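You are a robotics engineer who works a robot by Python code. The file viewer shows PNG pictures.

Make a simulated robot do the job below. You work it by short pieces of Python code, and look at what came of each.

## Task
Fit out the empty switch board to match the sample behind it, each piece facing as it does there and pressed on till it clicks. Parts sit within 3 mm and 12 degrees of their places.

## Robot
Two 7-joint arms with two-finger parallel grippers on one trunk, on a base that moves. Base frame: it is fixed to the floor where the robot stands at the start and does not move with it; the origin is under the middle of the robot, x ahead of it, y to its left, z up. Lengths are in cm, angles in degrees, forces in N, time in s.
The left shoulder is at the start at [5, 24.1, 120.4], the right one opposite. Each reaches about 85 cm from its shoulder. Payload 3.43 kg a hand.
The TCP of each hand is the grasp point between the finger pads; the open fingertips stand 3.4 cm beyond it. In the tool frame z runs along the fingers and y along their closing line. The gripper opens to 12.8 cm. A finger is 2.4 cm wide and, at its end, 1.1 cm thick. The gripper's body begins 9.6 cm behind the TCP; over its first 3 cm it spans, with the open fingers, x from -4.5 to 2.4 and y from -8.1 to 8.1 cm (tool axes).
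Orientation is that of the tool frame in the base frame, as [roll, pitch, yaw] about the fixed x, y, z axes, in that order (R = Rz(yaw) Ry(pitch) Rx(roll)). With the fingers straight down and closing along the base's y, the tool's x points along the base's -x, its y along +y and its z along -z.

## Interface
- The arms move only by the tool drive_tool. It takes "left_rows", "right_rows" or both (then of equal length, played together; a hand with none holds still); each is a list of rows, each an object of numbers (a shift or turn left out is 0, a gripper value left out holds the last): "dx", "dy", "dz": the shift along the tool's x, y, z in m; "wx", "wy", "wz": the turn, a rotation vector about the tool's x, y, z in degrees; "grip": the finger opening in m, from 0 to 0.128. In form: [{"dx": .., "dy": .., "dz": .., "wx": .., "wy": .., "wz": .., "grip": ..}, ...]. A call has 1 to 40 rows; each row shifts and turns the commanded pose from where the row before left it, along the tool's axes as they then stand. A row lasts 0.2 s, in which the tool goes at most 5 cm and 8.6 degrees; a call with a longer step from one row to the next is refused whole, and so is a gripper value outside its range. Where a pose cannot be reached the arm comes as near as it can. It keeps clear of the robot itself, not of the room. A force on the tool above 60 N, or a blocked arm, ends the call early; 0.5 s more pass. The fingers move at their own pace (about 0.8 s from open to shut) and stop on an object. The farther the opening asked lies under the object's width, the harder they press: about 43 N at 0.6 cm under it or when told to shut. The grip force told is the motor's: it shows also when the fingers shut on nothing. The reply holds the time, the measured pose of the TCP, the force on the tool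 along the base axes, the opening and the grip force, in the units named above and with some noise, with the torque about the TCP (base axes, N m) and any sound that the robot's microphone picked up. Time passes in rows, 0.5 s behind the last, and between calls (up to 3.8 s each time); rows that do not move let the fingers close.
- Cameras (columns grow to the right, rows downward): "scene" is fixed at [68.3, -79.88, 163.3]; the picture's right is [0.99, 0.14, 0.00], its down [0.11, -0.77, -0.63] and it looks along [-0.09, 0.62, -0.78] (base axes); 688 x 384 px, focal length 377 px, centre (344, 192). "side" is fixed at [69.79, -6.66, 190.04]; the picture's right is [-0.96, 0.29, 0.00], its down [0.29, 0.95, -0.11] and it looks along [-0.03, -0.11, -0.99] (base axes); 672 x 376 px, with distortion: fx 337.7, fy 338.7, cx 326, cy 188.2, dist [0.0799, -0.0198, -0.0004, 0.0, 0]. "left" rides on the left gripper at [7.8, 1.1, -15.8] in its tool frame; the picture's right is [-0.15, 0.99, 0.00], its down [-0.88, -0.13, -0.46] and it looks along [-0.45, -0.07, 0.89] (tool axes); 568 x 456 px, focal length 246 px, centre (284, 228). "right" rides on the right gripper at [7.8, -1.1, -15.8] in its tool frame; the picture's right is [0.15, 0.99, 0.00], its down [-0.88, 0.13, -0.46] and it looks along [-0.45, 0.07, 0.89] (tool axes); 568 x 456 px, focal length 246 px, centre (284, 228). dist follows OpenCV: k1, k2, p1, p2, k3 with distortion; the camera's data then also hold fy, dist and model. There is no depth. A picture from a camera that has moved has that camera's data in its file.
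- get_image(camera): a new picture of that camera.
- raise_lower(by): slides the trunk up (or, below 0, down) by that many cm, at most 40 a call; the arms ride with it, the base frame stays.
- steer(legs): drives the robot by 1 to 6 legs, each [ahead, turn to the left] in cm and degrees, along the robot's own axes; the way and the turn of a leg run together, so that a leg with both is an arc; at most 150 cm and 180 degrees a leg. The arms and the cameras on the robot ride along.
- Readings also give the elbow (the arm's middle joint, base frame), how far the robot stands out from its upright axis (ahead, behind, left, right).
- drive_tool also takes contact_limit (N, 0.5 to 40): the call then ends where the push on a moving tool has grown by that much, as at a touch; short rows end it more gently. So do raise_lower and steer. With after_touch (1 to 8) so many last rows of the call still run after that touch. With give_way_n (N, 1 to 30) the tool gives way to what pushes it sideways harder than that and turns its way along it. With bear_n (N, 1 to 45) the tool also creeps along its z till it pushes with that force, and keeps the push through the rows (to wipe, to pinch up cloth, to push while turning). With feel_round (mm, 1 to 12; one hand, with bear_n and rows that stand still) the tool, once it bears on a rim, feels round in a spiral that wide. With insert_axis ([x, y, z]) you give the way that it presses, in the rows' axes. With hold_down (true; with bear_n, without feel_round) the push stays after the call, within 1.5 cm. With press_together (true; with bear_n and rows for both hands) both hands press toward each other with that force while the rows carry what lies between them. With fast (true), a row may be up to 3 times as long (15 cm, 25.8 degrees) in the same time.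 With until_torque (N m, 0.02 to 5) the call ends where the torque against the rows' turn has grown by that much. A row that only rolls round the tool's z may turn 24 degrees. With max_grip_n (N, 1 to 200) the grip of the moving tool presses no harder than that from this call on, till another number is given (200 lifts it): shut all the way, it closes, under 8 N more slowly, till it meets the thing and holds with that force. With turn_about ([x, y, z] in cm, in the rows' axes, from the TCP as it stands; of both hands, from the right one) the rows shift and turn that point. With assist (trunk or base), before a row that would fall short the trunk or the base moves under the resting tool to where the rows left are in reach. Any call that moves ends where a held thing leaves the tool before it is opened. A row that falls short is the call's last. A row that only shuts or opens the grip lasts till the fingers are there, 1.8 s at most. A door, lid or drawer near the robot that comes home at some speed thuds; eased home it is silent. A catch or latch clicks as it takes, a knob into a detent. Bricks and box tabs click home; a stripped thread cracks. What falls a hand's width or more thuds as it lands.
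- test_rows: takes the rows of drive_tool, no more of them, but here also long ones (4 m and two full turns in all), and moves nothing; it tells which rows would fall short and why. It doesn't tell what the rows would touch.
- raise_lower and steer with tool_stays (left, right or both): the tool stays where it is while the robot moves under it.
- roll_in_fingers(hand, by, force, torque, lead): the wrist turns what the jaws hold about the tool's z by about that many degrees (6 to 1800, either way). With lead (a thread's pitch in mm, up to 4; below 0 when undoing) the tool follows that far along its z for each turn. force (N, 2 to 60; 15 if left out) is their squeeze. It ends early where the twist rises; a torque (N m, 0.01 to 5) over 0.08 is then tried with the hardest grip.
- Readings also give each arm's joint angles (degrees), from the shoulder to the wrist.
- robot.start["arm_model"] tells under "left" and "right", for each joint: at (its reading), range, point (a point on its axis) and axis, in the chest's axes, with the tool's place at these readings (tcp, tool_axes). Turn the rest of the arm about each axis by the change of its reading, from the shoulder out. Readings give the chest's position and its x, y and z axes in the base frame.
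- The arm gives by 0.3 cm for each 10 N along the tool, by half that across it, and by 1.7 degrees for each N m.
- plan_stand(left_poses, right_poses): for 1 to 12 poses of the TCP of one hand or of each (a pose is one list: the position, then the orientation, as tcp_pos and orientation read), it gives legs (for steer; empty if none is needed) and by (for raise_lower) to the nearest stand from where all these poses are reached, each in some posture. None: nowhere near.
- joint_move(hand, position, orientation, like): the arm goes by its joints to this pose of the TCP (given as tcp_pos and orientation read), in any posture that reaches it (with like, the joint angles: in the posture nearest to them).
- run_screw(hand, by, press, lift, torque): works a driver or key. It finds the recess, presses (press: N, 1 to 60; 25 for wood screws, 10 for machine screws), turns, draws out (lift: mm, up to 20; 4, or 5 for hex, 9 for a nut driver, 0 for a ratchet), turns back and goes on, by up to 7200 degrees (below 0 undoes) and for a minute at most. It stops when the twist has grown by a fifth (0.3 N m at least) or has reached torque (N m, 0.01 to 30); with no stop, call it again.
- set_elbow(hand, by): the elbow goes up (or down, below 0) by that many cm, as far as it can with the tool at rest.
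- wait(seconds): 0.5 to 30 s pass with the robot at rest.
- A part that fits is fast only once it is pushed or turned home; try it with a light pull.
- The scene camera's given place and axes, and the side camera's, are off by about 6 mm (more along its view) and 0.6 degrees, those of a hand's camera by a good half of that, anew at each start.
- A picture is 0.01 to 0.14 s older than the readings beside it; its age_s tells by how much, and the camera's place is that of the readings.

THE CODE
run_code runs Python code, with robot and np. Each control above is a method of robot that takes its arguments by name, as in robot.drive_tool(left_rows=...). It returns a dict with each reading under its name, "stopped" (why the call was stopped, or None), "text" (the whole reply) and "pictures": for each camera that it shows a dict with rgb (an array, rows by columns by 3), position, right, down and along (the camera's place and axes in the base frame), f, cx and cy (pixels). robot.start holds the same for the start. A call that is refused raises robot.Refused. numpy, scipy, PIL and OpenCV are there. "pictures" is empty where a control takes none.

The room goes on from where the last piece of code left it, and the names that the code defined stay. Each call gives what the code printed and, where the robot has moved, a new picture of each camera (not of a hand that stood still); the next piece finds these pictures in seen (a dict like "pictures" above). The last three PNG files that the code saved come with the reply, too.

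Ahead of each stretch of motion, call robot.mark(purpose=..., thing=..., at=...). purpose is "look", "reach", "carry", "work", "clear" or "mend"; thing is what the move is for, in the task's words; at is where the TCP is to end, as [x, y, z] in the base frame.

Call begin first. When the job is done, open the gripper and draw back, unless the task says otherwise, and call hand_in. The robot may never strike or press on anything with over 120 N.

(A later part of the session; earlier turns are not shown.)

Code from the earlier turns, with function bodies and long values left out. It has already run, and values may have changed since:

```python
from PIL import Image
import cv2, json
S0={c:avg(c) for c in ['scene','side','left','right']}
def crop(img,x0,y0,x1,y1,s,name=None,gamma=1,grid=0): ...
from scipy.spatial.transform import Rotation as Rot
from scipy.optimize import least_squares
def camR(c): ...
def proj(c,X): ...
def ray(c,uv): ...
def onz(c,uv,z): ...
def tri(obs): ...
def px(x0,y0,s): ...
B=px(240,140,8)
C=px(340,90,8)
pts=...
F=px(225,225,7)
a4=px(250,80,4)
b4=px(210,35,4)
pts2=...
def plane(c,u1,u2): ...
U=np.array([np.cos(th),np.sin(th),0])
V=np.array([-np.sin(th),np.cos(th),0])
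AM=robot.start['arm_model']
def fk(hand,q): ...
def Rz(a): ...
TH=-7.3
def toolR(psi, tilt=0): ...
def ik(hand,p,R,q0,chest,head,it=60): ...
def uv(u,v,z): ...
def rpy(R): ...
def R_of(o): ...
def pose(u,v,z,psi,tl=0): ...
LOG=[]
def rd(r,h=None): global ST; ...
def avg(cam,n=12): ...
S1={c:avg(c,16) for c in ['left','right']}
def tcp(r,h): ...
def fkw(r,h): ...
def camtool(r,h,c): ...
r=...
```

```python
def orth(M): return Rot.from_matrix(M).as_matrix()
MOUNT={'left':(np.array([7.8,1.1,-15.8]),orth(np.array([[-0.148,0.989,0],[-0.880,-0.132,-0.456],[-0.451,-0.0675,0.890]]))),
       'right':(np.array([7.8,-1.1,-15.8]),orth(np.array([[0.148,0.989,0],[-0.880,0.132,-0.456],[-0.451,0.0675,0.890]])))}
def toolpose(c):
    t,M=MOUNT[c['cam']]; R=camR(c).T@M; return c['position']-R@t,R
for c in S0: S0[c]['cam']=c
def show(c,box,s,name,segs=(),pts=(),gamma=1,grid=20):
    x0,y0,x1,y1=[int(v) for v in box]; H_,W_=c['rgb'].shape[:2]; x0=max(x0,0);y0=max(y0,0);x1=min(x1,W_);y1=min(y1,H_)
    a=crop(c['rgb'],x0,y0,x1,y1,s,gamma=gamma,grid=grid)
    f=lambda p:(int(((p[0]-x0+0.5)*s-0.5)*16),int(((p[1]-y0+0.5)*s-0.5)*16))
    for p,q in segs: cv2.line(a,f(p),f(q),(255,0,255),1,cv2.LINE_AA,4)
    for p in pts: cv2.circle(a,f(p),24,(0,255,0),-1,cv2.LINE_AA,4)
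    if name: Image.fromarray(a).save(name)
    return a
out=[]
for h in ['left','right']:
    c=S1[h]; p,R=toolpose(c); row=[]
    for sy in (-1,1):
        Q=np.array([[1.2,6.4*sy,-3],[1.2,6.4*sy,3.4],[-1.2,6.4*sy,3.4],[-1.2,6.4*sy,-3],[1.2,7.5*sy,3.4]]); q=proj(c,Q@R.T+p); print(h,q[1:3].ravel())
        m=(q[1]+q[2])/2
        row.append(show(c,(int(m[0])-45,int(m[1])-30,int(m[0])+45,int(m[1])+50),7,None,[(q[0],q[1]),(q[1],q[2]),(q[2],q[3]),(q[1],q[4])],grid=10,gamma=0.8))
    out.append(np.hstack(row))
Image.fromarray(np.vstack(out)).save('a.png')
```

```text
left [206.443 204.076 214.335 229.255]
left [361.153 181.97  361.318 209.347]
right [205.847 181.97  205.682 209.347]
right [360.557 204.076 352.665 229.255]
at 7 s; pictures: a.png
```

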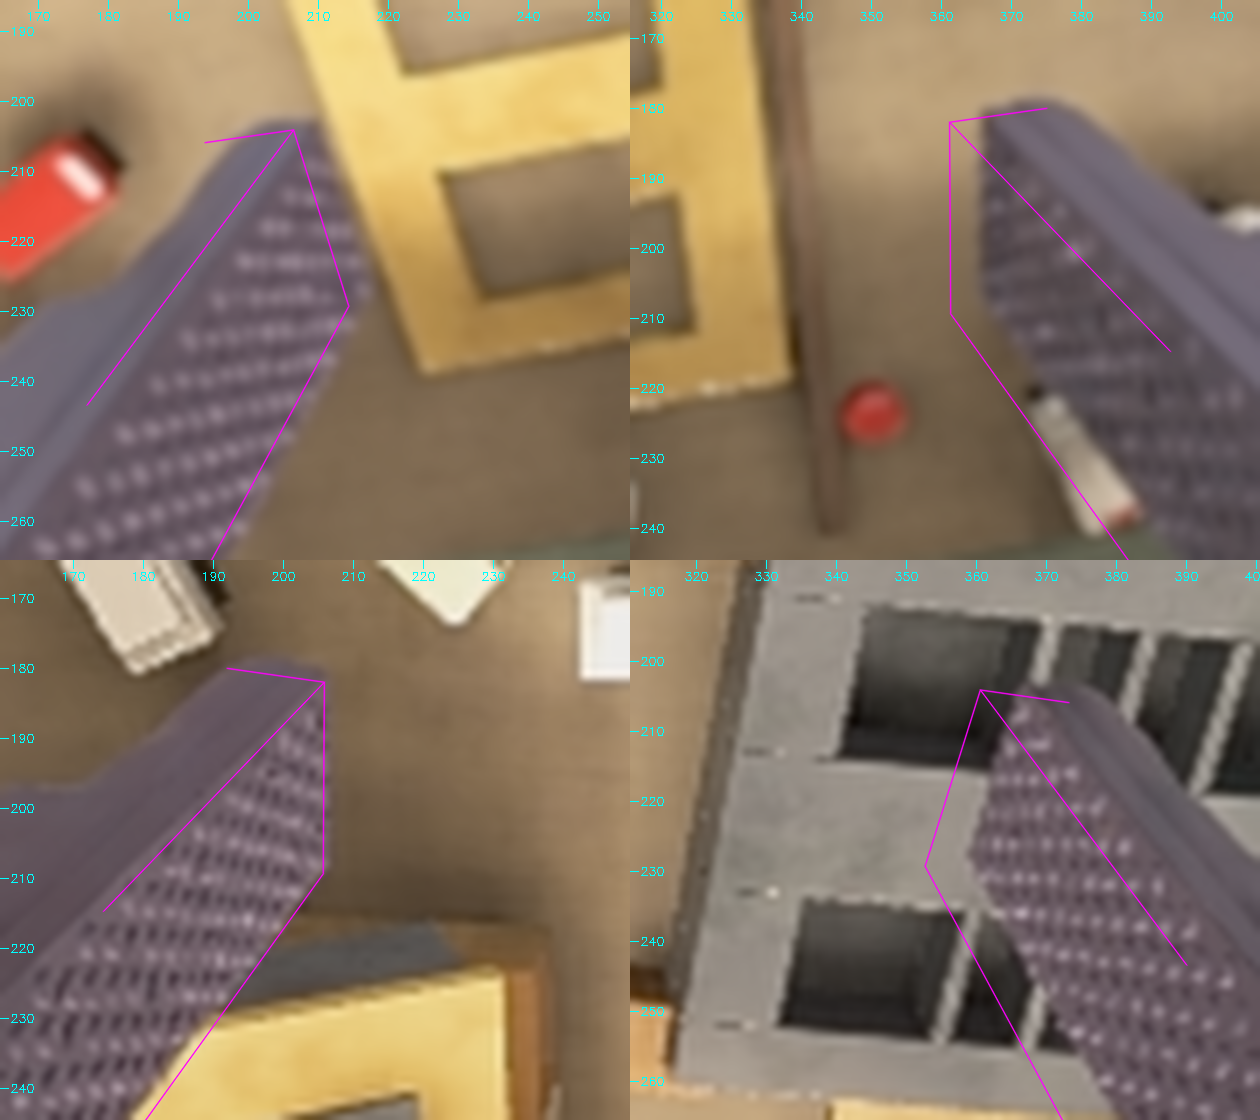

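```python
from scipy.ndimage import map_coordinates, gaussian_filter1d
CAL={k:np.zeros(6) for k in ['scene','side','left','right']}
def corr(c,cal=None,pn=None):
    cal=CAL[c['cam']] if cal is None else cal
    R=camR(c); d=dict(c); pos=c['position']+R.T@cal[:3]; R=Rot.from_rotvec(np.radians(cal[3:])).as_matrix()@R
    if pn is not None:
        p,_=toolpose(c); Q=Rot.from_rotvec(np.radians(pn[3:])).as_matrix(); pos=p+Q@(pos-p)+pn[:3]; R=R@Q.T
    d['position']=pos; d['right'],d['down'],d['along']=R; return d
def handmask(c,w,extra=()):
    m=np.zeros(c['rgb'].shape[:2],np.uint8)
    if c['cam'] not in MOUNT: return m
    p,R=toolpose(c); cc=corr(c)
    for sy in (-1,1):
        Q=np.array([[x,sy*(w/2+y),z] for x in (-1.35,1.35) for y,z in ((-0.1,3.55),(1.15,3.55),(1.9,-2),(2.4,-9.6),(-0.1,-9.6))])
        cv2.fillConvexPoly(m,cv2.convexHull(proj(cc,Q@R.T+p).astype(np.int32)),1)
    for Q in extra: cv2.fillConvexPoly(m,cv2.convexHull(proj(cc,Q).astype(np.int32)),1)
    pl=np.array([[0,320],[568,255],[568,456],[0,456]]) if c['cam']=='left' else np.array([[0,255],[568,320],[568,456],[0,456]])
    cv2.fillConvexPoly(m,pl,1)
    return cv2.dilate(m,np.ones((5,5),np.uint8))
def edges(c,cc,segs,rng=3,step=5,mask=None,thr=4,trim=2.0,chan=None):
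    """segs: (N,2,3) world segs, with pol list; returns (idx,t,pt,normal,strength)"""
    S,pol=segs; img=c['rgb']; out=[]; Hh,Ww=img.shape[:2]
    o=np.arange(-rng-2,rng+2.01,0.25)
    for i,(s,pl) in enumerate(zip(S,pol)):
        a,b=proj(cc,s); Ln=np.linalg.norm(b-a)
        if Ln<2*trim+1 or Ln>2000: continue
        n=max(1,int((Ln-2*trim)/step)); d=(b-a)/Ln; nr=np.array([-d[1],d[0]]); hw=(Ln-2*trim)/n/2
        for k in range(n):
            t=(trim+(2*k+1)*hw)/Ln; m=proj(cc,s[0]+t*(s[1]-s[0]))
            if not(8<m[0]<Ww-8 and 8<m[1]<Hh-8): continue
            g=m+o[:,None,None]*nr+np.linspace(-hw,hw,5)[None,:,None]*d
            if mask is not None and mask[np.clip(g[...,1].round().astype(int),0,Hh-1),np.clip(g[...,0].round().astype(int),0,Ww-1)][6:-6].any(): continue
            pr=np.stack([map_coordinates(img[...,ch],[g[...,1],g[...,0]],order=1,mode='nearest').mean(1) for ch in range(3)],1)
            gr=gaussian_filter1d(pr,2.0,axis=0,order=1)*4
            if chan is not None: v=gr@np.array(chan)*pl if pl else np.abs(gr@np.array(chan))
            else: v=np.linalg.norm(gr,axis=1)/1.7 if pl==0 else gr.mean(1)*pl
            j=8+np.argmax(v[8:-8])
            if v[j]<thr or v[j]<v[j-1] or v[j]<v[j+1]: continue
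            den=v[j-1]-2*v[j]+v[j+1]; off=o[j]+0.25*0.5*(v[j-1]-v[j+1])/den if den<0 else o[j]
            out.append((i,t,*(m+off*nr),*nr,v[j]))
    return np.array(out).reshape(-1,7)
def eres(cc,S,E):
    if len(E)==0: return np.zeros(0)
    i=E[:,0].astype(int); X=S[i,0]+E[:,1:2]*(S[i,1]-S[i,0])
    return ((proj(cc,X)-E[:,2:4])*E[:,4:6]).sum(1)
def rect(a0,a1,b0,b1,z=0):
    q=np.array([[a0,b0,z],[a1,b0,z],[a1,b1,z],[a0,b1,z]],float); return [np.array([q[i],q[(i+1)%4]]) for i in range(4)]
# CCW from above => image normal points outward; pol=+1: brighter outside
CELLS={'N':[(0,2),(2,3),(3,4),(4,5),(5,6),(6,7),(7,9)],'F':[(0,2),(2,3),(3,4),(4,5),(5,6),(6,7),(7,8),(8,9)]}
def boardsegs(b):
    x,y,z,yaw,W_,L_,D_,pl,pt,t=b; S=rect(-W_/2,W_/2,-L_/2,L_/2); pol=[0]*4
    for row,sg in (('N',-1),('F',1)):
        for k0,k1 in CELLS[row]:
            S+=rect(sg*D_/2-pl/2,sg*D_/2+pl/2,(k0-4.5)*pt+t/2,(k1-4.5)*pt-t/2); pol+=[1]*4
    return np.array(S)@Rz(yaw).T+[x,y,z],pol
def coversegs(b):
    x,y,z,yaw,W_,L_,D_,ww,wl=b; S=rect(-W_/2,W_/2,-L_/2,L_/2); pol=[-1]*4
    for sg in (-1,1): S+=rect(sg*D_/2-ww/2,sg*D_/2+ww/2,-wl/2,wl/2); pol+=[1]*4
    return np.array(S)@Rz(yaw).T+[x,y,z],pol
BRD=np.array([62.65,-15.75,84.65,-7.3,15.6,24.3,7.6,3.8,2.25,0.35]); COV=np.array([80.9,-12.3,82.05,-6.8,16.2,25.1,7.6,4.7,20.5])
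M1=px(100,10,4.5);M2=px(290,10,4.5);M3=px(150,140,4)
PIC={'sc':S0['scene'],'sd':S0['side'],'l0':S0['left'],'l1':S1['left'],'r1':S1['right']}
nm={'scene':'sc','side':'sd','left':'l0'}
PT={k:{nm[c]:v for c,v in o.items()} for k,o in {**pts,**pts2}.items() if k[:2] in('b_','c_','pk') or k in('s1','s2','s3','s4','sock_e','sock_1','sock_2','ssock_e','lab1','lab2','lab3','mat_far+','mat_near+','mat_near-','rodA0','rodB0','rodB1')}
for k,v in {'b_near_-y':M1(94,263),'b_far_-y':M1(281,709),'b_far_+y':M1(884,586),'b_near_+y':M1(801,82),'c_near_-y':M1(449,712),'c_far_-y':M1(566,1033),'c_far_+y':M1(1076,942),'c_near_+y':M1(1036,588),'sock_e':M2(304,153),'sock_1':M2(370,172),'sock_2':M2(328,227),'pk_n-':M1(186,314),'pk_n+':M1(743,180),'pk_f+':M1(809,542),'pk_f-':M1(319,646),'rodA0':M2(764,573),'rodB0':M2(213,680),'rodB1':M2(247,1040),'mat_far+':M2(775,980)}.items(): PT[k]['l1']=v
for k,v in {'b_near_-y':M3(729,151),'b_far_-y':M3(668,484),'b_near_+y':M3(1340,213),'c_near_-y':M3(762,493),'c_near_+y':M3(1254,529),'pk_n-':M3(776,210),'pk_n+':M3(1260,257),'pk_f-':M3(728,452),'s1':M3(328,335),'mat_near-':(128.5,133)}.items(): PT[k]['r1']=v
TIP={'left':[((1.2,-6.4,3.4),(209.7,202.3)),((-1.2,-6.4,3.4),(217.7,227.0)),((1.2,6.4,3.4),(365.8,180.3)),((-1.2,6.4,3.4),(366.0,207.0))],
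     'right':[((1.2,-6.4,3.4),(206.0,180.0)),((-1.2,-6.4,3.4),(205.8,207.5)),((1.2,6.4,3.4),(366.6,202.5)),((-1.2,6.4,3.4),(358.6,227.7))]}
PX={k:tri([(PIC[p],v) for p,v in o.items()])[0] for k,o in PT.items()}
PN={}; EB={}; EC={}
def bundle(verbose=True):
    global BRD,COV
    cams=list(CAL); pn=[k for k in PIC if PIC[k]['cam'] in MOUNT]; pk=list(PT)
    x0=np.r_[np.concatenate([CAL[k] for k in cams]),BRD,COV,np.concatenate([PN.get(k,np.zeros(6)) for k in pn]),np.concatenate([PX[k] for k in pk])]
    def un(x):
        cal={k:x[6*i:6*i+6] for i,k in enumerate(cams)}; b=x[24:34]; cv=x[34:43]; o=43
        p={k:x[o+6*i:o+6*i+6] for i,k in enumerate(pn)}; o+=6*len(pn)
        return cal,b,cv,p,{k:x[o+3*i:o+3*i+3] for i,k in enumerate(pk)}
    def f(x,parts=False):
        cal,b,cv,p,X=un(x); cc={k:corr(c,cal[c['cam']],p.get(k)) for k,c in PIC.items()}; r={}
        r['prior']=np.concatenate([cal[k]/(np.array([.25,.25,.3,.3,.3,.3]) if k in MOUNT else np.array([.5,.5,.8,.5,.5,.5])) for k in cams]+[p[k]/PNS for k in pn]+[(b-BRD)/5,(cv-COV)/5])
        r['pts']=np.concatenate([(proj(cc[q],X[k])-v)/0.6 for k in pk for q,v in PT[k].items()])
        for h,k in (('left','l1'),('right','r1')):
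            c=PIC[k]; tp,R=toolpose(c); c2=corr(c,cal[h])
            r['tip'+h]=np.concatenate([(proj(c2,R@np.array(a)+tp)-v)/0.5 for a,v in TIP[h]])
        SB=boardsegs(b)[0]; SC=coversegs(cv)[0]
        for k in EB: r['b'+k]=eres(cc[k],SB,EB[k])/0.6
        for k in EC: r['c'+k]=eres(cc[k],SC,EC[k])/0.8
        return r if parts else np.concatenate(list(r.values()))
    s=least_squares(f,x0,loss='soft_l1',f_scale=1.5,x_scale='jac',max_nfev=25)
    cal,BRD,COV,p,X=un(s.x); CAL.update(cal); PN.update(p); PX.update(X)
    if verbose:
        print({k:(len(v),round(float(np.sqrt(np.mean(v**2))),2)) for k,v in f(s.x,True).items() if len(v)})
        sd=np.sqrt(np.diag(np.linalg.pinv(s.jac.T@s.jac)))
        for i,k in enumerate(cams): print(k,CAL[k],sd[6*i:6*i+6])
        print('BRD',BRD,sd[24:28]); print('COV',COV); print({k:v.round(2).tolist() for k,v in PN.items()})
PNS=np.array([.07,.07,.07,.1,.1,.1])
bundle()
for k in PX: print(k,PX[k])
```

```text
{'prior': (61, 0.5), 'pts': (200, 0.38), 'tipleft': (8, 0.61), 'tipright': (8, 0.8)}
scene [-0.05   0.227  0.876 -0.148 -0.244 -0.131] [0.336 0.369 0.37  0.208 0.199 0.209]
side [-0.027  0.044 -0.274  0.29   0.227  0.191] [0.424 0.391 0.291 0.209 0.233 0.154]
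left [-0.234 -0.009  0.131  0.45   0.235  0.068] [0.082 0.085 0.064 0.223 0.198 0.13 ]
right [-0.18   0.07   0.723  0.018  0.201 -0.089] [0.086 0.085 0.064 0.23  0.214 0.148]
BRD [ 62.65 -15.75  84.65  -7.3   15.6   24.3    7.6    3.8    2.25   0.35] [5. 5. 5. 5.]
COV [ 80.9  -12.3   82.05  -6.8   16.2   25.1    7.6    4.7   20.5 ]
{'l0': [-0.04, 0.01, 0.02, 0.0, 0.03, -0.02], 'l1': [0.04, -0.03, -0.03, -0.03, -0.05, 0.02], 'r1': [0.0, 0.03, 0.02, -0.0, 0.01, 0.0]}
b_near_-y [ 53.874 -26.572  84.126]
b_far_-y [ 69.273 -28.544  84.388]
b_far_+y [72.361 -4.111 84.246]
b_near_+y [56.914 -2.088 84.277]
c_near_-y [ 71.878 -23.392  81.546]
c_far_-y [ 88.069 -25.336  81.48 ]
c_far_+y [91.032 -0.153 81.598]
c_near_+y [74.84  1.74 81.48]
s1 [ 60.048 -42.606  86.902]
s2 [ 85.391 -44.737  87.203]
s3 [ 84.301 -58.847  94.996]
s4 [ 58.917 -56.822  94.907]
sock_e [62.271  8.613 83.503]
sock_1 [63.481 10.61  83.512]
sock_2 [64.558  9.031 83.436]
ssock_e [ 80.218 -48.927  90.055]
pk_n- [ 56.195 -24.511  84.303]
pk_n+ [58.738 -4.758 84.393]
pk_f+ [69.966 -6.315 84.492]
pk_f- [ 67.569 -25.854  84.427]
mat_far+ [101.985  25.285  80.784]
mat_near+ [57.478 31.191 79.91 ]
lab1 [56.913 14.107 80.882]
lab2 [58.989 13.908 80.909]
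lab3 [60.787 28.979 80.882]
mat_near- [ 46.885 -58.839  79.943]
rodA0 [81.67  24.205 81.68 ]
rodB0 [78.871  2.143 81.723]
rodB1 [96.664 -0.093 81.911]
at 7 s; pictures: none, as the robot has not moved
```

```python
BRD=np.array([63.1,-15.33,84.3,-7.15,15.55,24.65,7.6,3.8,2.25,0.35]); COV=np.array([81.45,-11.8,81.53,-6.75,16.3,25.35,7.6,4.7,20.5])
WID={'l0':12.8,'l1':12.8,'r1':12.8,'sc':0,'sd':0}
def CC(k): return corr(PIC[k],None,PN.get(k))
for it in range(2):
    for k in PIC:
        m=handmask(PIC[k],WID[k]); cc=CC(k)
        S,pol=boardsegs(BRD)
        # outer edges only where the board's side is not seen
        keep=[i for i in range(len(S)) if i>=4 or (np.cross(S[i,1]-S[i,0],[0,0,1])@(cc['position']-S[i,0])<0)]
        E_=edges(PIC[k],cc,(S,pol),rng=2 if it==0 else 1.25,mask=m,step=6); EB[k]=E_[np.isin(E_[:,0],keep)]
        S,pol=coversegs(COV); E_=edges(PIC[k],cc,(S,pol),rng=2,mask=m,step=10,chan=[0.6,0.4,-0.7]); EC[k]=E_
    bundle(it==1)
def segs2(cc,S): return [tuple(proj(cc,s)) for s in S]
show(PIC['l1'],(100,10,370,260),4.5,'a.png',segs2(CC('l1'),boardsegs(BRD)[0])+segs2(CC('l1'),coversegs(COV)[0]))
show(PIC['r1'],(290,150,500,310),5.5,'b.png',segs2(CC('r1'),boardsegs(BRD)[0])+segs2(CC('r1'),coversegs(COV)[0]))
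for k in PX: print(k,PX[k])
```

```text
{'prior': (61, 0.54), 'pts': (200, 0.41), 'tipleft': (8, 0.6), 'tipright': (8, 0.82), 'bsc': (67, 0.26), 'bsd': (98, 0.25), 'bl0': (35, 0.41), 'bl1': (228, 0.33), 'br1': (70, 0.43), 'csc': (47, 0.14), 'csd': (47, 0.11), 'cl0': (13, 0.96), 'cl1': (73, 0.21), 'cr1': (10, 0.28)}
scene [-0.108  0.217  0.826 -0.12  -0.265 -0.132] [0.29  0.298 0.285 0.165 0.169 0.168]
side [-0.041  0.042 -0.319  0.242  0.232  0.148] [0.409 0.367 0.234 0.197 0.224 0.138]
left [-0.196 -0.034  0.137  0.514  0.329  0.085] [0.06  0.066 0.062 0.169 0.141 0.116]
right [-0.089  0.034  0.71   0.13   0.436 -0.011] [0.072 0.072 0.063 0.189 0.178 0.129]
BRD [ 63.134 -15.435  84.425  -7.245  15.713  24.657   7.637   3.799   2.258   0.523] [0.095 0.068 0.148 0.134]
COV [ 81.419 -11.89   81.568  -6.825  16.271  25.338   7.618   4.589  20.334]
{'l0': [-0.04, 0.02, 0.02, 0.01, 0.02, -0.02], 'l1': [0.03, -0.05, -0.04, -0.05, -0.05, 0.02], 'r1': [0.01, 0.03, 0.03, -0.03, -0.01, 0.01]}
b_near_-y [ 53.884 -26.648  84.157]
b_far_-y [ 69.279 -28.625  84.44 ]
b_far_+y [72.37  -4.172 84.265]
b_near_+y [56.937 -2.164 84.197]
c_near_-y [ 71.884 -23.482  81.589]
c_far_-y [ 88.06  -25.421  81.527]
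c_far_+y [91.026 -0.245 81.631]
c_near_+y [74.878  1.656 81.415]
s1 [ 60.061 -42.679  86.969]
s2 [ 85.361 -44.831  87.297]
s3 [ 84.261 -58.931  95.102]
s4 [ 58.895 -56.898  94.993]
sock_e [62.292  8.549 83.494]
sock_1 [63.503 10.543 83.501]
sock_2 [64.578  8.964 83.43 ]
ssock_e [ 80.188 -49.016  90.149]
pk_n- [ 56.208 -24.577  84.328]
pk_n+ [58.76  -4.834 84.33 ]
pk_f+ [69.974 -6.379 84.513]
pk_f- [ 67.576 -25.934  84.468]
mat_far+ [101.988  25.17   80.782]
mat_near+ [57.499 31.106 79.918]
lab1 [56.932 14.055 80.882]
lab2 [59.007 13.854 80.911]
lab3 [60.806 28.892 80.894]
mat_near- [ 46.908 -58.922  80.098]
rodA0 [81.677 24.087 81.691]
rodB0 [78.872  2.056 81.754]
rodB1 [96.655 -0.188 81.945]
at 7 s; pictures: a.png, b.png
```

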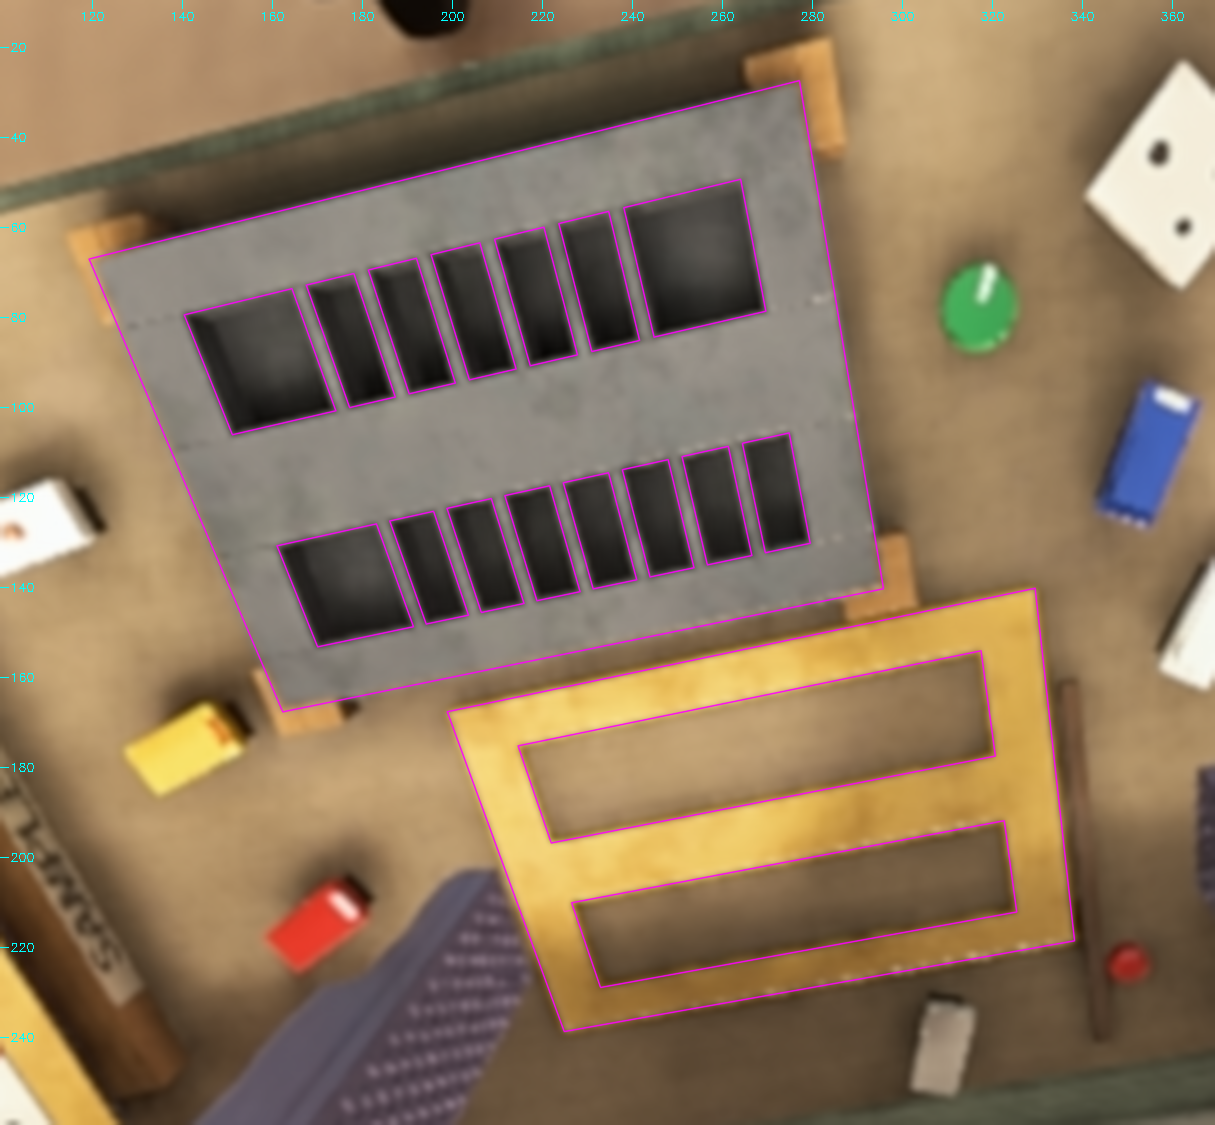

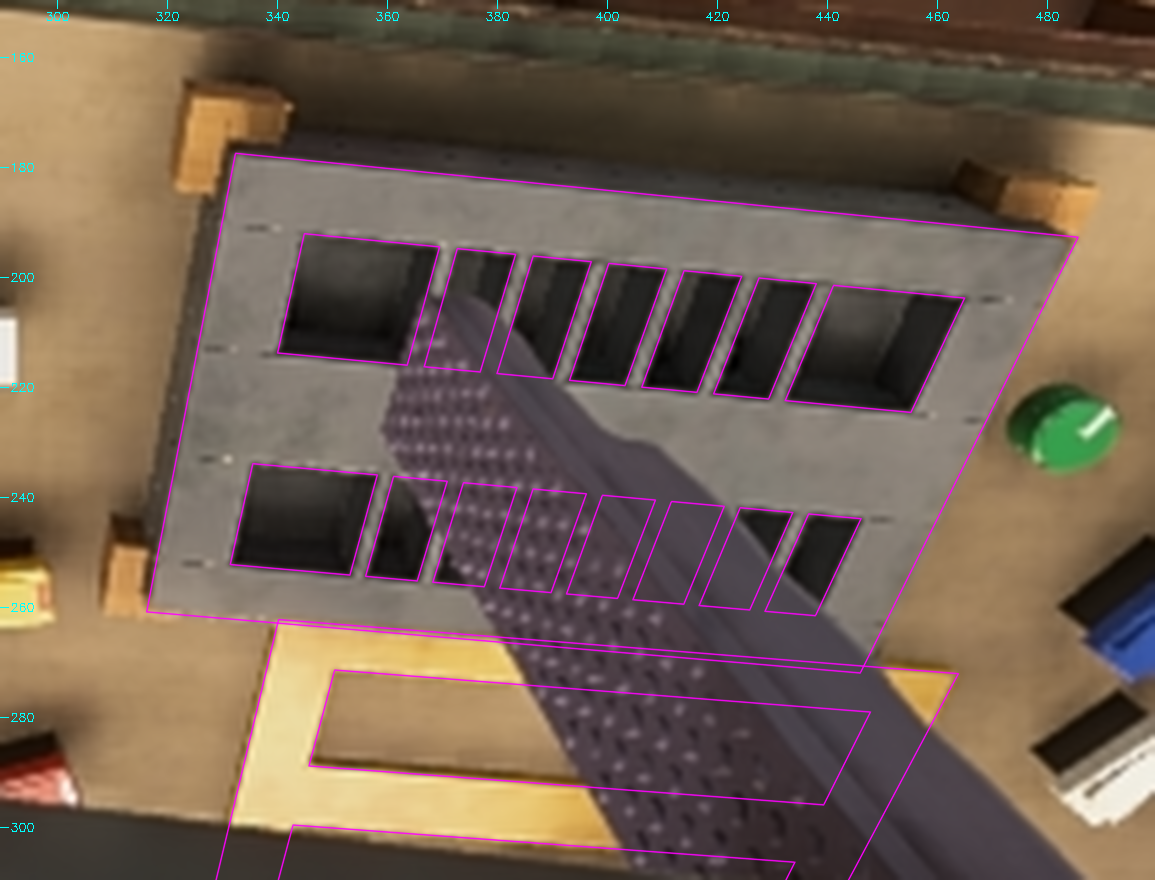

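```python
def Tm(x,y,z,yaw): return lambda Q: np.asarray(Q,float)@Rz(yaw).T+[x,y,z]
# module frame: +x points AWAY from the rocker mark (board +u when seated)
ang={'w5':149-180,'blue':154-180,'w8':145-180,'holder':-29,'w6':20-180,'w7':-71+180,'blank':-18,'dimG':-86,'dimW':21,'socket':None,'red':None,'yellow':None,'ind':None,'w2':None,'w1':None}
def dirang(c,p,q,z=83.5):
    d=onz(c,q,z)-onz(c,p,z); return np.degrees(np.arctan2(d[1],d[0]))
cs=CC('sd')
MOD={}
for k,(p,q) in {'red':(b4(284,492),b4(258,456)),'yellow':(b4(385,453),b4(364,406)),'ind':(b4(489,412),b4(475,358)),'w2':(b4(555,348),b4(545,296)),'w1':(b4(548,156),b4(508,189))}.items(): ang[k]=dirang(cs,p,q)-TH
d=PX['sock_e']-(PX['sock_1']+PX['sock_2'])/2; ang['socket']=np.degrees(np.arctan2(d[1],d[0]))-TH
pts2['socket']=dict(side=B(980,1028))
for k,a in ang.items():
    X=onz(cs,pts2[k]['side'],83.55); MOD[k]=np.array([X[0],X[1],83.5,a+TH])
WIDE={'socket','dimG','dimW'}
def msegs(k,m,dl=0,dw=0):
    w=(4.45 if k in WIDE else 2.2)+dw; l=4.5+dl
    return Tm(*m)(rect(-l/2,l/2,-w/2,w/2)),[0]*4
tiles=[]
for k in MOD:
    row=[]
    for pk in ['sd','l1','r1']:
        cc=CC(pk); m=proj(cc,MOD[k][:3]); r_=14 if pk=='sd' else 28
        if not(r_<m[0]<568-r_ and r_<m[1]<300+70*(pk=='sd')): row.append(np.zeros((168,168,3),np.uint8)); continue
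        S=msegs(k,MOD[k])[0]
        row.append(show(PIC[pk],(int(m[0])-r_,int(m[1])-r_,int(m[0])+r_,int(m[1])+r_),84/r_,None,segs2(cc,S),[proj(cc,Tm(*MOD[k])([2.9,0,0]))],grid=0))
    t=np.hstack(row); cv2.putText(t,k,(2,14),0,0.5,(0,255,255),1); tiles.append(t)
Image.fromarray(np.vstack([np.hstack(tiles[i:i+3]) for i in range(0,15,3)])).save('a.png')
crop(S1['right']['rgb'],470,195,568,330,9,'b.png',grid=10,gamma=0.8)
for k in MOD: print(k,MOD[k],MOD[k][:3]@U,MOD[k][:3]@V,MOD[k][3]-TH)
```

```text
w5 [ 78.06    7.783  83.5   -38.3  ] 76.4387190311234 17.63899842603689 -30.999999999999996
blue [ 71.22    6.583  83.5   -33.3  ] 69.80638836610619 15.579526986250036 -25.999999999999996
w8 [ 73.77   23.242  83.5   -42.3  ] 70.2192680488668 32.42672575817257 -35.0
holder [ 79.888  13.069  83.5   -36.3  ] 77.5799917524292 23.113565896947797 -28.999999999999996
w6 [  95.514    7.748   83.5   -167.3  ] 93.75489069558175 19.821533191465257 -160.0
w7 [ 90.593  11.126  83.5   101.7  ] 88.44508688643508 22.54650856467998 109.0
blank [ 93.782  -7.685  83.5   -25.3  ] 93.99803120351368 4.293639585332315 -18.0
dimG [ 68.329  17.979  83.5   -93.3  ] 65.490900507896 26.515625041710415 -86.0
dimW [ 85.573 -34.208  83.5    13.7  ] 89.22653477151758 -23.057856017916677 21.0
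socket [  63.231    9.154   83.5   -145.436] 61.554944330037664 17.11381801117839 -138.13644695252893
red [ 78.541 -32.964  83.5   -70.72 ] 82.09306253898785 -22.71710884602011 -63.42004064589351
yellow [ 69.538 -34.022  83.5   -82.643] 73.29771345620915 -24.910394313003135 -75.34268012615236
ind [ 60.192 -35.156  83.5   -92.438] 64.1713685141648 -27.222904394207408 -85.13841062811613
w2 [ 53.419 -38.535  83.5   -96.274] 57.882157311336165 -31.434874090815075 -88.97408010916726
w1 [ 51.428 -50.969  83.5    23.299] 57.48753340582993 -44.0211352954949 30.598986209180623
at 7 s; pictures: a.png, b.png
```

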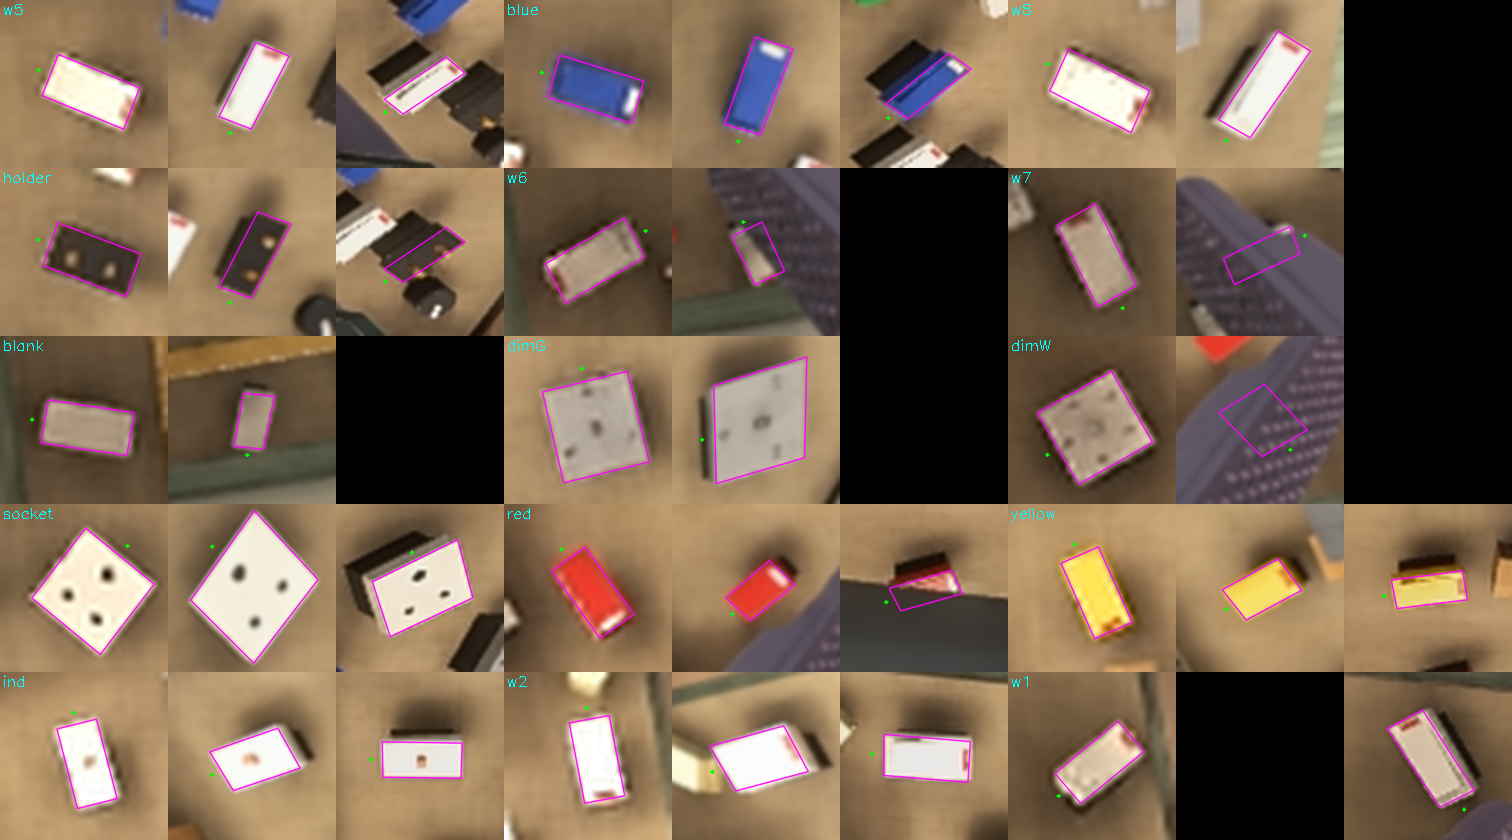

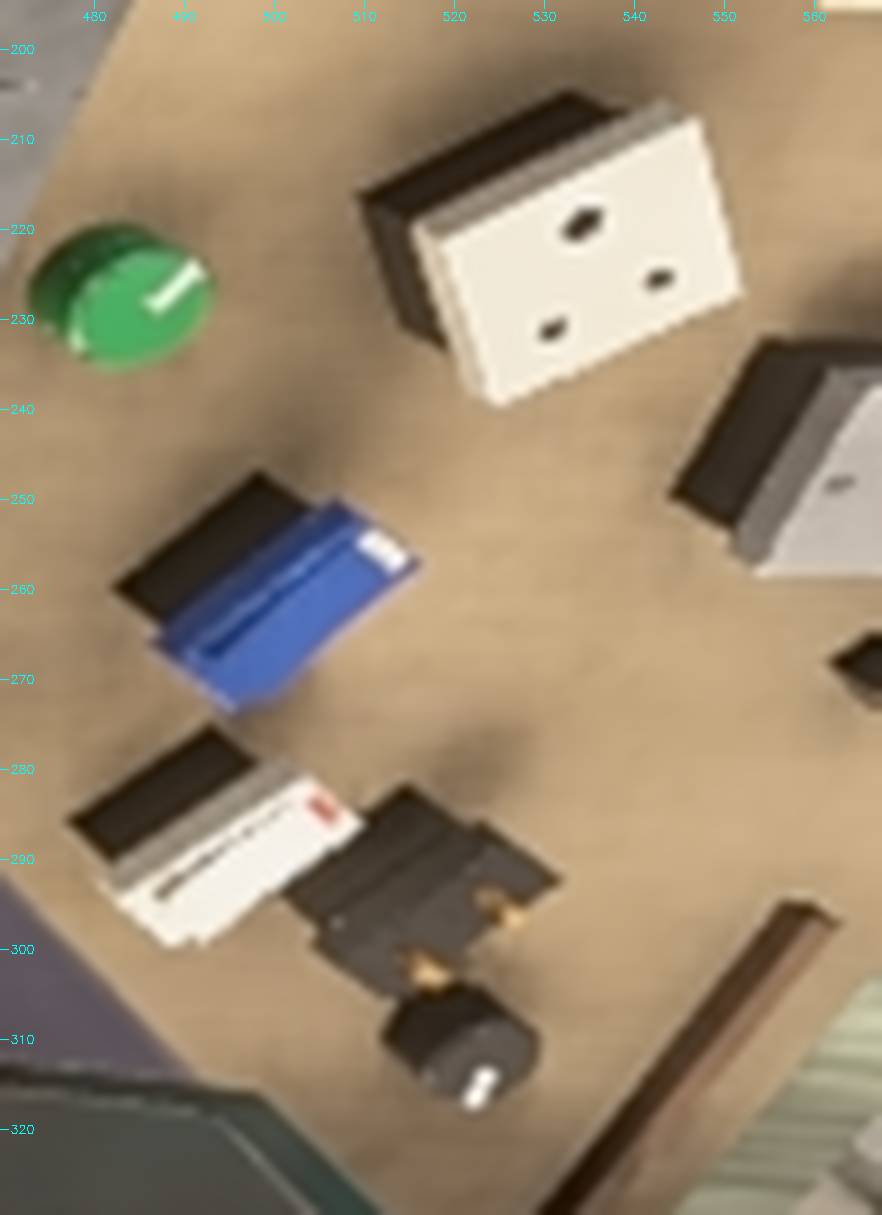

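```python
N1=px(470,195,9); cr=CC('r1')
def drop(cc,top,bot,z):
    X=onz(cc,top,z); d=proj(cc,X-[0,0,1])-proj(cc,X); return (np.array(bot)-top)@d/(d@d)
print('flange socket',drop(cr,N1(440,240),N1(411,221),83.5),drop(cr,N1(699,121),N1(663,100),83.5),'dim',drop(cr,N1(758,575),N1(729,551),83.5),'blue',drop(cr,N1(178,665),N1(149,641),83.5))
for nm_,a,b in [('blue body',N1(111,587),N1(260,468)),('w5 body',N1(65,823),N1(212,722)),('socket body',N1(356,197),N1(572,90))]:
    k=nm_.split()[0]
    for z in (80.7,80.9,81.1):
        Q=(onz(cr,np.array([a,b]),z)-MOD[k][:3])@Rz(MOD[k][3]); print(nm_,z,Q[:,:2].ravel())
for k,o in {'green':{'sc':C(219,477),'sd':F(882,151),'l1':M2(124,308),'r1':N1(141,308)},'black':{'sc':C(772,263),'sd':F(529,633),'l1':M2(601,722),'r1':N1(492,1063)},'lens':{'sc':C(977,553),'sd':F(277,337),'l1':M2(275,966)},
  'fuse':{'sc':a4(162,826),'sd':b4(552,253),'r1':M3(279,96)},'indpeg':{'sc':a4(338,691),'sd':b4(482,385),'r1':M3(518,301)},'clip1':{'l1':M2(521,607),'r1':N1(512,915),'sd':F(647,518),'sc':C(618,264)},'clip2':{'l1':M2(495,657),'r1':N1(433,974),'sd':F(601,504),'sc':C(660,285)}}.items():
    X,e=tri([(CC(p),v) for p,v in o.items()]); PX[k]=X; print(k,X,np.array(e).ravel().round(1))
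cl=CC('l1')
print('green dia',np.linalg.norm(onz(cl,M2(86,308),82.5)-onz(cl,M2(163,308),82.5)),'lens dia',np.linalg.norm(onz(cl,M2(253,964),82.2)-onz(cl,M2(294,964),82.2)))
print('green h',drop(cr,N1(141,308),N1(100,282),82.5),'rod',drop(cr,N1(812,903),N1(783,901),81.7))
```

```text
flange socket 0.7107751729996528 0.767874832447294 dim 0.6974413985894592 blue 0.8526983513452272
blue body 80.7 [ 1.915 -0.528 -1.827 -0.413]
blue body 80.9 [ 1.899 -0.764 -1.826 -0.65 ]
blue body 81.1 [ 1.882 -1.    -1.824 -0.887]
w5 body 80.7 [ 1.907 -0.377 -1.878 -0.328]
w5 body 80.9 [ 1.889 -0.639 -1.878 -0.59 ]
w5 body 81.1 [ 1.871 -0.901 -1.878 -0.852]
socket body 80.7 [ 1.542  1.814  1.498 -2.221]
socket body 80.9 [ 1.733  1.921  1.69  -2.094]
socket body 81.1 [ 1.925  2.027  1.882 -1.968]
green [64.613  1.908 82.34 ] [ 0.   0.2 -0.   0.   0.1 -0.4  0.2  0.3]
black [85.49  17.154 82.44 ] [ 0.  -0.4  0.   0.1  0.1 -0.1 -0.9 -0.2]
lens [92.743  1.889 82.248] [ 0.2 -0.   0.1 -0.1  0.1 -0.1]
fuse [ 51.484 -44.341  82.673] [ 0.3 -0.2 -0.2 -0.2  0.1 -0.6]
indpeg [ 60.185 -35.13   83.826] [ 0.2  0.1  0.1 -0.2  0.3 -0. ]
clip1 [79.08  13.667 84.323] [ 0.  -0.3  0.7  0.4 -0.1  0.  -0.   0.4]
clip2 [80.725 12.519 84.406] [ 0.3  0.   0.6  0.4  0.2 -0.1  0.1  0.4]
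green dia 2.7645903092184443 lens dia 1.937775125851945
green h 1.1524673416235414 rod 0.49017449236949745
at 7 s; pictures: none, as the robot has not moved
```

```python
from scipy.interpolate import CubicSpline, PchipInterpolator
from scipy.spatial.transform import Slerp
def chest(): 
    C=np.array(ST['chest axes']); return np.array(ST['chest position']),np.degrees(np.arctan2(C[0,1],C[0,0]))
def iksols(hand,p,R,n=40,seed=0):
    ch,hd=chest(); rs=np.random.RandomState(seed); rg=np.array(AM[hand]['range']); out=[]
    for i in range(n):
        q0=np.array([90,30,-110,90,-70,60,0])+rs.randn(7)*[30,25,30,20,30,20,80]
        q,e,el=ik(hand,p,R,np.clip(q0,rg[:,0],rg[:,1]),ch,hd,100)
        if e<0.02: out.append((q,el))
    return out
ch,hd=chest()
R=toolR(MOD['w1'][3]+90); p=np.r_[MOD['w1'][:2],103]
q0=np.array(ST['right_joint angles'])
HP=np.array([[x,y,z] for x in(-1.2,1.2) for y in (-7.5,7.5) for z in (3.4,)]+[[x,y,-9.6] for x in(-4.5,2.4) for y in (-8.1,8.1)]+[[10,-1,-15]])
for q,el in sorted(iksols('right',p,R,30),key=lambda a:a[1][2]):
    P_=[];zm=[]
    for s in np.linspace(0,1,21):
        x,Rx,_,_=fk('right',q0+(q-q0)*s); x=Rz(hd)@x+ch; P_.append(x); zm.append((HP@(Rz(hd)@Rx).T+x)[:,2].min())
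    P_=np.array(P_); print(q.round(0),el.round(0),'mid',P_[10].round(0),'zmin',round(min(zm),1),'max off',np.linalg.norm(P_-np.linspace(P_[0],P_[-1],21),axis=1).max().round(0))
```

```text
[ 47.  83. -32. 122. -86. 106. -86.] [ 25. -63. 118.] mid [ 50. -49. 108.] zmin 99.6 max off 8.0
[ 71.  85. -58. 122. -84. 102. -86.] [ 24. -63. 120.] mid [ 49. -50. 108.] zmin 99.6 max off 9.0
[ 88.  86. -75. 122. -83. 101. -86.] [ 24. -63. 121.] mid [ 48. -51. 108.] zmin 99.3 max off 10.0
[ 90.  86. -78. 122. -83. 101. -86.] [ 24. -63. 121.] mid [ 48. -51. 108.] zmin 99.3 max off 10.0
[ 92.  86. -80. 122. -83. 101. -86.] [ 24. -63. 121.] mid [ 48. -51. 108.] zmin 99.2 max off 10.0
[ 94.  86. -81. 122. -83. 100. -86.] [ 24. -63. 121.] mid [ 48. -51. 108.] zmin 99.2 max off 10.0
[ 96.  86. -84. 122. -83. 100. -86.] [ 24. -63. 121.] mid [ 48. -51. 108.] zmin 99.1 max off 10.0
[100.  86. -87. 122. -83. 100. -86.] [ 24. -63. 121.] mid [ 48. -51. 108.] zmin 99.0 max off 10.0
[102.  86. -90. 122. -83. 100. -86.] [ 24. -63. 121.] mid [ 48. -51. 108.] zmin 99.0 max off 10.0
[104.  86. -92. 122. -83. 100. -86.] [ 24. -63. 121.] mid [ 48. -51. 108.] zmin 98.9 max off 10.0
[106.  86. -94. 122. -83. 100. -86.] [ 24. -63. 121.] mid [ 48. -51. 107.] zmin 98.8 max off 10.0
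[107.  86. -95. 122. -83.  99. -86.] [ 24. -63. 121.] mid [ 48. -51. 107.] zmin 98.8 max off 10.0
[108.  86. -96. 122. -83.  99. -86.] [ 24. -63. 121.] mid [ 48. -51. 107.] zmin 98.8 max off 11.0
[110.  86. -98. 122. -82.  99. -86.] [ 24. -63. 122.] mid [ 48. -51. 107.] zmin 98.7 max off 11.0
[ 112.   86. -100.  122.  -82.   99.  -86.] [ 24. -63. 122.] mid [ 48. -51. 107.] zmin 98.6 max off 11.0
[ 122.   86. -110.  122.  -82.   98.  -87.] [ 24. -63. 122.] mid [ 48. -51. 107.] zmin 98.3 max off 11.0
[ 127.   86. -116.  122.  -82.   98.  -87.] [ 24. -62. 122.] mid [ 47. -51. 107.] zmin 98.1 max off 11.0
[ 128.   85. -117.  122.  -82.   98.  -87.] [ 24. -62. 122.] mid [ 47. -51. 107.] zmin 98.1 max off 11.0
[ 131.   85. -120.  122.  -82.   98.  -87.] [ 24. -62. 122.] mid [ 47. -51. 107.] zmin 98.0 max off 11.0
[ 138.   85. -127.  122.  -81.   97.  -87.] [ 24. -62. 123.] mid [ 47. -51. 106.] zmin 97.7 max off 11.0
[ 138.   85. -127.  122.  -81.   97.  -87.] [ 24. -62. 123.] mid [ 47. -51. 106.] zmin 97.7 max off 11.0
[ 140.   85. -130.  122.  -81.   97.  -87.] [ 24. -62. 123.] mid [ 47. -51. 106.] zmin 97.6 max off 11.0
[ 141.   85. -131.  122.  -81.   96.  -87.] [ 24. -62. 123.] mid [ 47. -51. 106.] zmin 97.6 max off 11.0
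[ 153.   83. -144.  122.  -80.   95.  -87.] [ 24. -62. 124.] mid [ 48. -50. 106.] zmin 97.2 max off 11.0
[ 156.   83. -147.  122.  -80.   94.  -87.] [ 24. -62. 124.] mid [ 48. -50. 106.] zmin 97.1 max off 11.0
[ 156.   83. -147.  122.  -80.   94.  -87.] [ 24. -62. 124.] mid [ 48. -50. 106.] zmin 97.1 max off 11.0
[ 156.   83. -147.  122.  -80.   94.  -87.] [ 24. -62. 124.] mid [ 48. -50. 106.] zmin 97.1 max off 11.0
[ 156.   83. -147.  122.  -80.   94.  -87.] [ 24. -62. 124.] mid [ 48. -50. 106.] zmin 97.1 max off 11.0
at 7 s; pictures: none, as the robot has not moved
```

```python
def snap(h,n=10):
    c=avg(h,n); return c
def cur(h):
    """tool pose from the camera data (the frame all my picture measurements are in)"""
    p=robot.get_image(camera=h)['pictures'][h]; p=dict(p); p['cam']=h; return toolpose(p)
def path(p0,R0,wps,R1,v=3.2,w=7.0,rot=(0.0,1.0),nmin=2,spin=None):
    P=np.array([p0]+[np.array(a,float) for a in wps]); d=np.r_[0,np.cumsum(np.linalg.norm(np.diff(P,axis=0),axis=1)+1e-6)]
    sp=PchipInterpolator(d/d[-1],P)
    rv=Rot.from_matrix(R1@R0.T).as_rotvec()
    dyaw=(np.degrees(np.arctan2(R1[1,0],R1[0,0])-np.arctan2(R0[1,0],R0[0,0]))+180)%360-180 if spin is None else spin
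    Rres=Rot.from_matrix((Rz(dyaw)@R0).T@R1).as_rotvec()
    for n in range(nmin,200):
        t=np.arange(n+1)/n; s=0.45*t+0.55*(3*t*t-2*t**3)
        a=np.clip((t-rot[0])/(rot[1]-rot[0]),0,1); a=0.6*a+0.4*(3*a*a-2*a**3)
        ps=sp(s); Rs=[Rz(dyaw*x)@R0@Rot.from_rotvec(Rres*x).as_matrix() for x in a]
        if np.linalg.norm(np.diff(ps,axis=0),axis=1).max()<=v and max(np.degrees(Rot.from_matrix(Rs[i].T@Rs[i+1]).magnitude()) for i in range(n))<=w: break
    return ps,Rs
def mkrows(ps,Rs,grip=None,gat=0):
    rows=[]
    for i in range(len(ps)-1):
        d=Rs[i].T@(ps[i+1]-ps[i])/100; w=np.degrees(Rot.from_matrix(Rs[i].T@Rs[i+1]).as_rotvec())
        rows.append(dict(dx=float(d[0]),dy=float(d[1]),dz=float(d[2]),wx=float(w[0]),wy=float(w[1]),wz=float(w[2])))
        if grip is not None and i>=gat: rows[-1]['grip']=grip/100
    return rows
def drive(h,rows,**kw):
    r=robot.drive_tool(**{h+'_rows':rows},**kw); rd(r,h)
    ex=[l for l in r['text'].split('\n') if not l.startswith(('t:','left_','right_','trunk','robot x','stands','chest'))]
    if ex: print('  >>',ex)
    return r
def go(h,wps,R1,grip=None,gat=0,test=True,start=None,kw={},**pk):
    p0,R0=cur(h) if start is None else start
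    ps,Rs=path(p0,R0,wps,R1,**pk); rows=mkrows(ps,Rs,grip,gat)
    if test:
        t=robot.test_rows(**{h+'_rows':rows})['text']
        if test=='only': print(len(rows),t); return ps,Rs
        if 'short' in t and 'no row' not in t.lower() and 'none' not in t.lower(): print('TEST:',t); raise RuntimeError('falls short')
    return drive(h,rows,**kw)
robot.mark(purpose='reach',thing='white rocker switch',at=[float(x) for x in p])
r=robot.joint_move(hand='right',position=[float(x) for x in p],orientation=[float(x) for x in rpy(R)],like=[92,86,-80,122,-83,100,-86]); rd(r,'right')
m=MOD['w5']; tgt=np.r_[m[:2],83.55+3.4+3.5]
_=go('left',[[76,3,103],tgt],toolR(m[3]-90),grip=6.4,test='only')
```

```text
t 11.2 stopped None
  right [ 51.41 -51.05 102.98] uv [ 57.48  -44.104] [-180.0, -0.1, 113.6] F [-0.6, 0.3, -0.7] T [-0.01, 0.01, 0.0] w 12.79 0.0 q [80.9, 85.7, -68.3, 122.0, -83.6, 101.0, -86.6]
11 every row is in reach
at 11 s; pictures: scene, right, side
```

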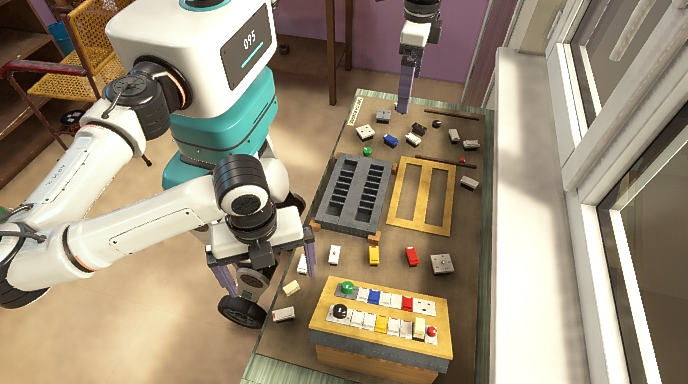

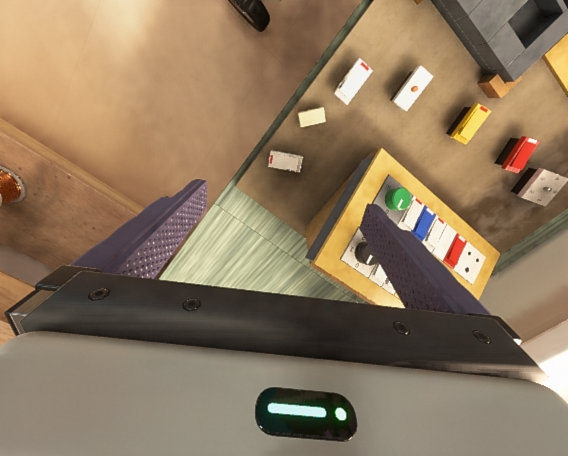

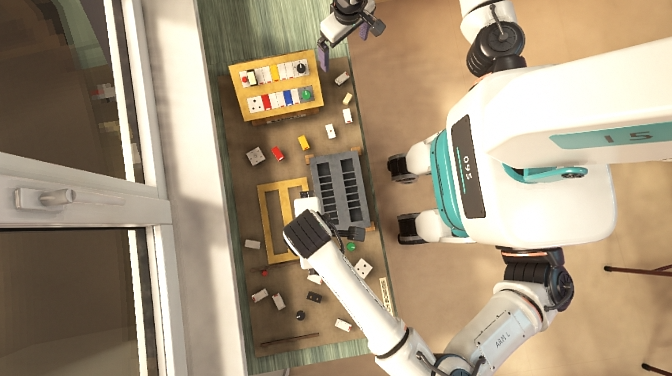

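```python
def go(h,wps,R1,grip=None,gat=0,test=True,start=None,kw={},**pk):
    p0,R0=cur(h) if start is None else start
    ps,Rs=path(p0,R0,wps,R1,**pk); rows=mkrows(ps,Rs,grip,gat)
    if test:
        t=robot.test_rows(**{h+'_rows':rows})['text']
        if test=='only': print(len(rows),t); return ps,Rs
        if 'every row is in reach' not in t: print('TEST:',t); raise RuntimeError('falls short')
    r=drive(h,rows,**kw); p,R=cur(h)
    print('  cam-pose err',p-ps[-1],np.degrees(Rot.from_matrix(R@Rs[-1].T).as_rotvec()),'read-cam',tcp(r,h)[0]-p)
    return r
def mark(purpose,thing,at): robot.mark(purpose=purpose,thing=thing,at=[round(float(x),1) for x in at])
PIC['r2']=snap('right'); WID['r2']=12.8
mark('reach','white rocker switch',np.r_[m[:2],86.4])
go('left',[[76.3,3,102],tgt],toolR(m[3]-90),grip=6.4)
PIC['l2']=snap('left'); WID['l2']=ST['left_grip_width']
cc=CC('l2'); show(PIC['l2'],(170,20,450,270),4,'a.png',sum([segs2(cc,msegs(k,MOD[k])[0]) for k in ['w5','blue','holder','socket']],[])+segs2(cc,coversegs(COV)[0]));
```

```text
t 13.9 stopped None
  left [78.03  7.68 90.13] uv [76.422 17.533] [179.7, -0.2, -128.1] F [-2.0, 0.4, 0.9] T [0.0, 0.02, 0.03] w 6.38 0.0 q [104.7, 38.5, -123.7, 90.7, -77.6, 66.1, -72.3]
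  >> ["left joints allow a turn about the tool's z of: [100.0, -250.0]", 'stops so far: 1']
  cam-pose err [ 0.026 -0.01  -0.111] [0.02  0.339 0.195] read-cam [-0.056 -0.094 -0.209]
at 14 s; pictures: scene, left, side, a.png
```

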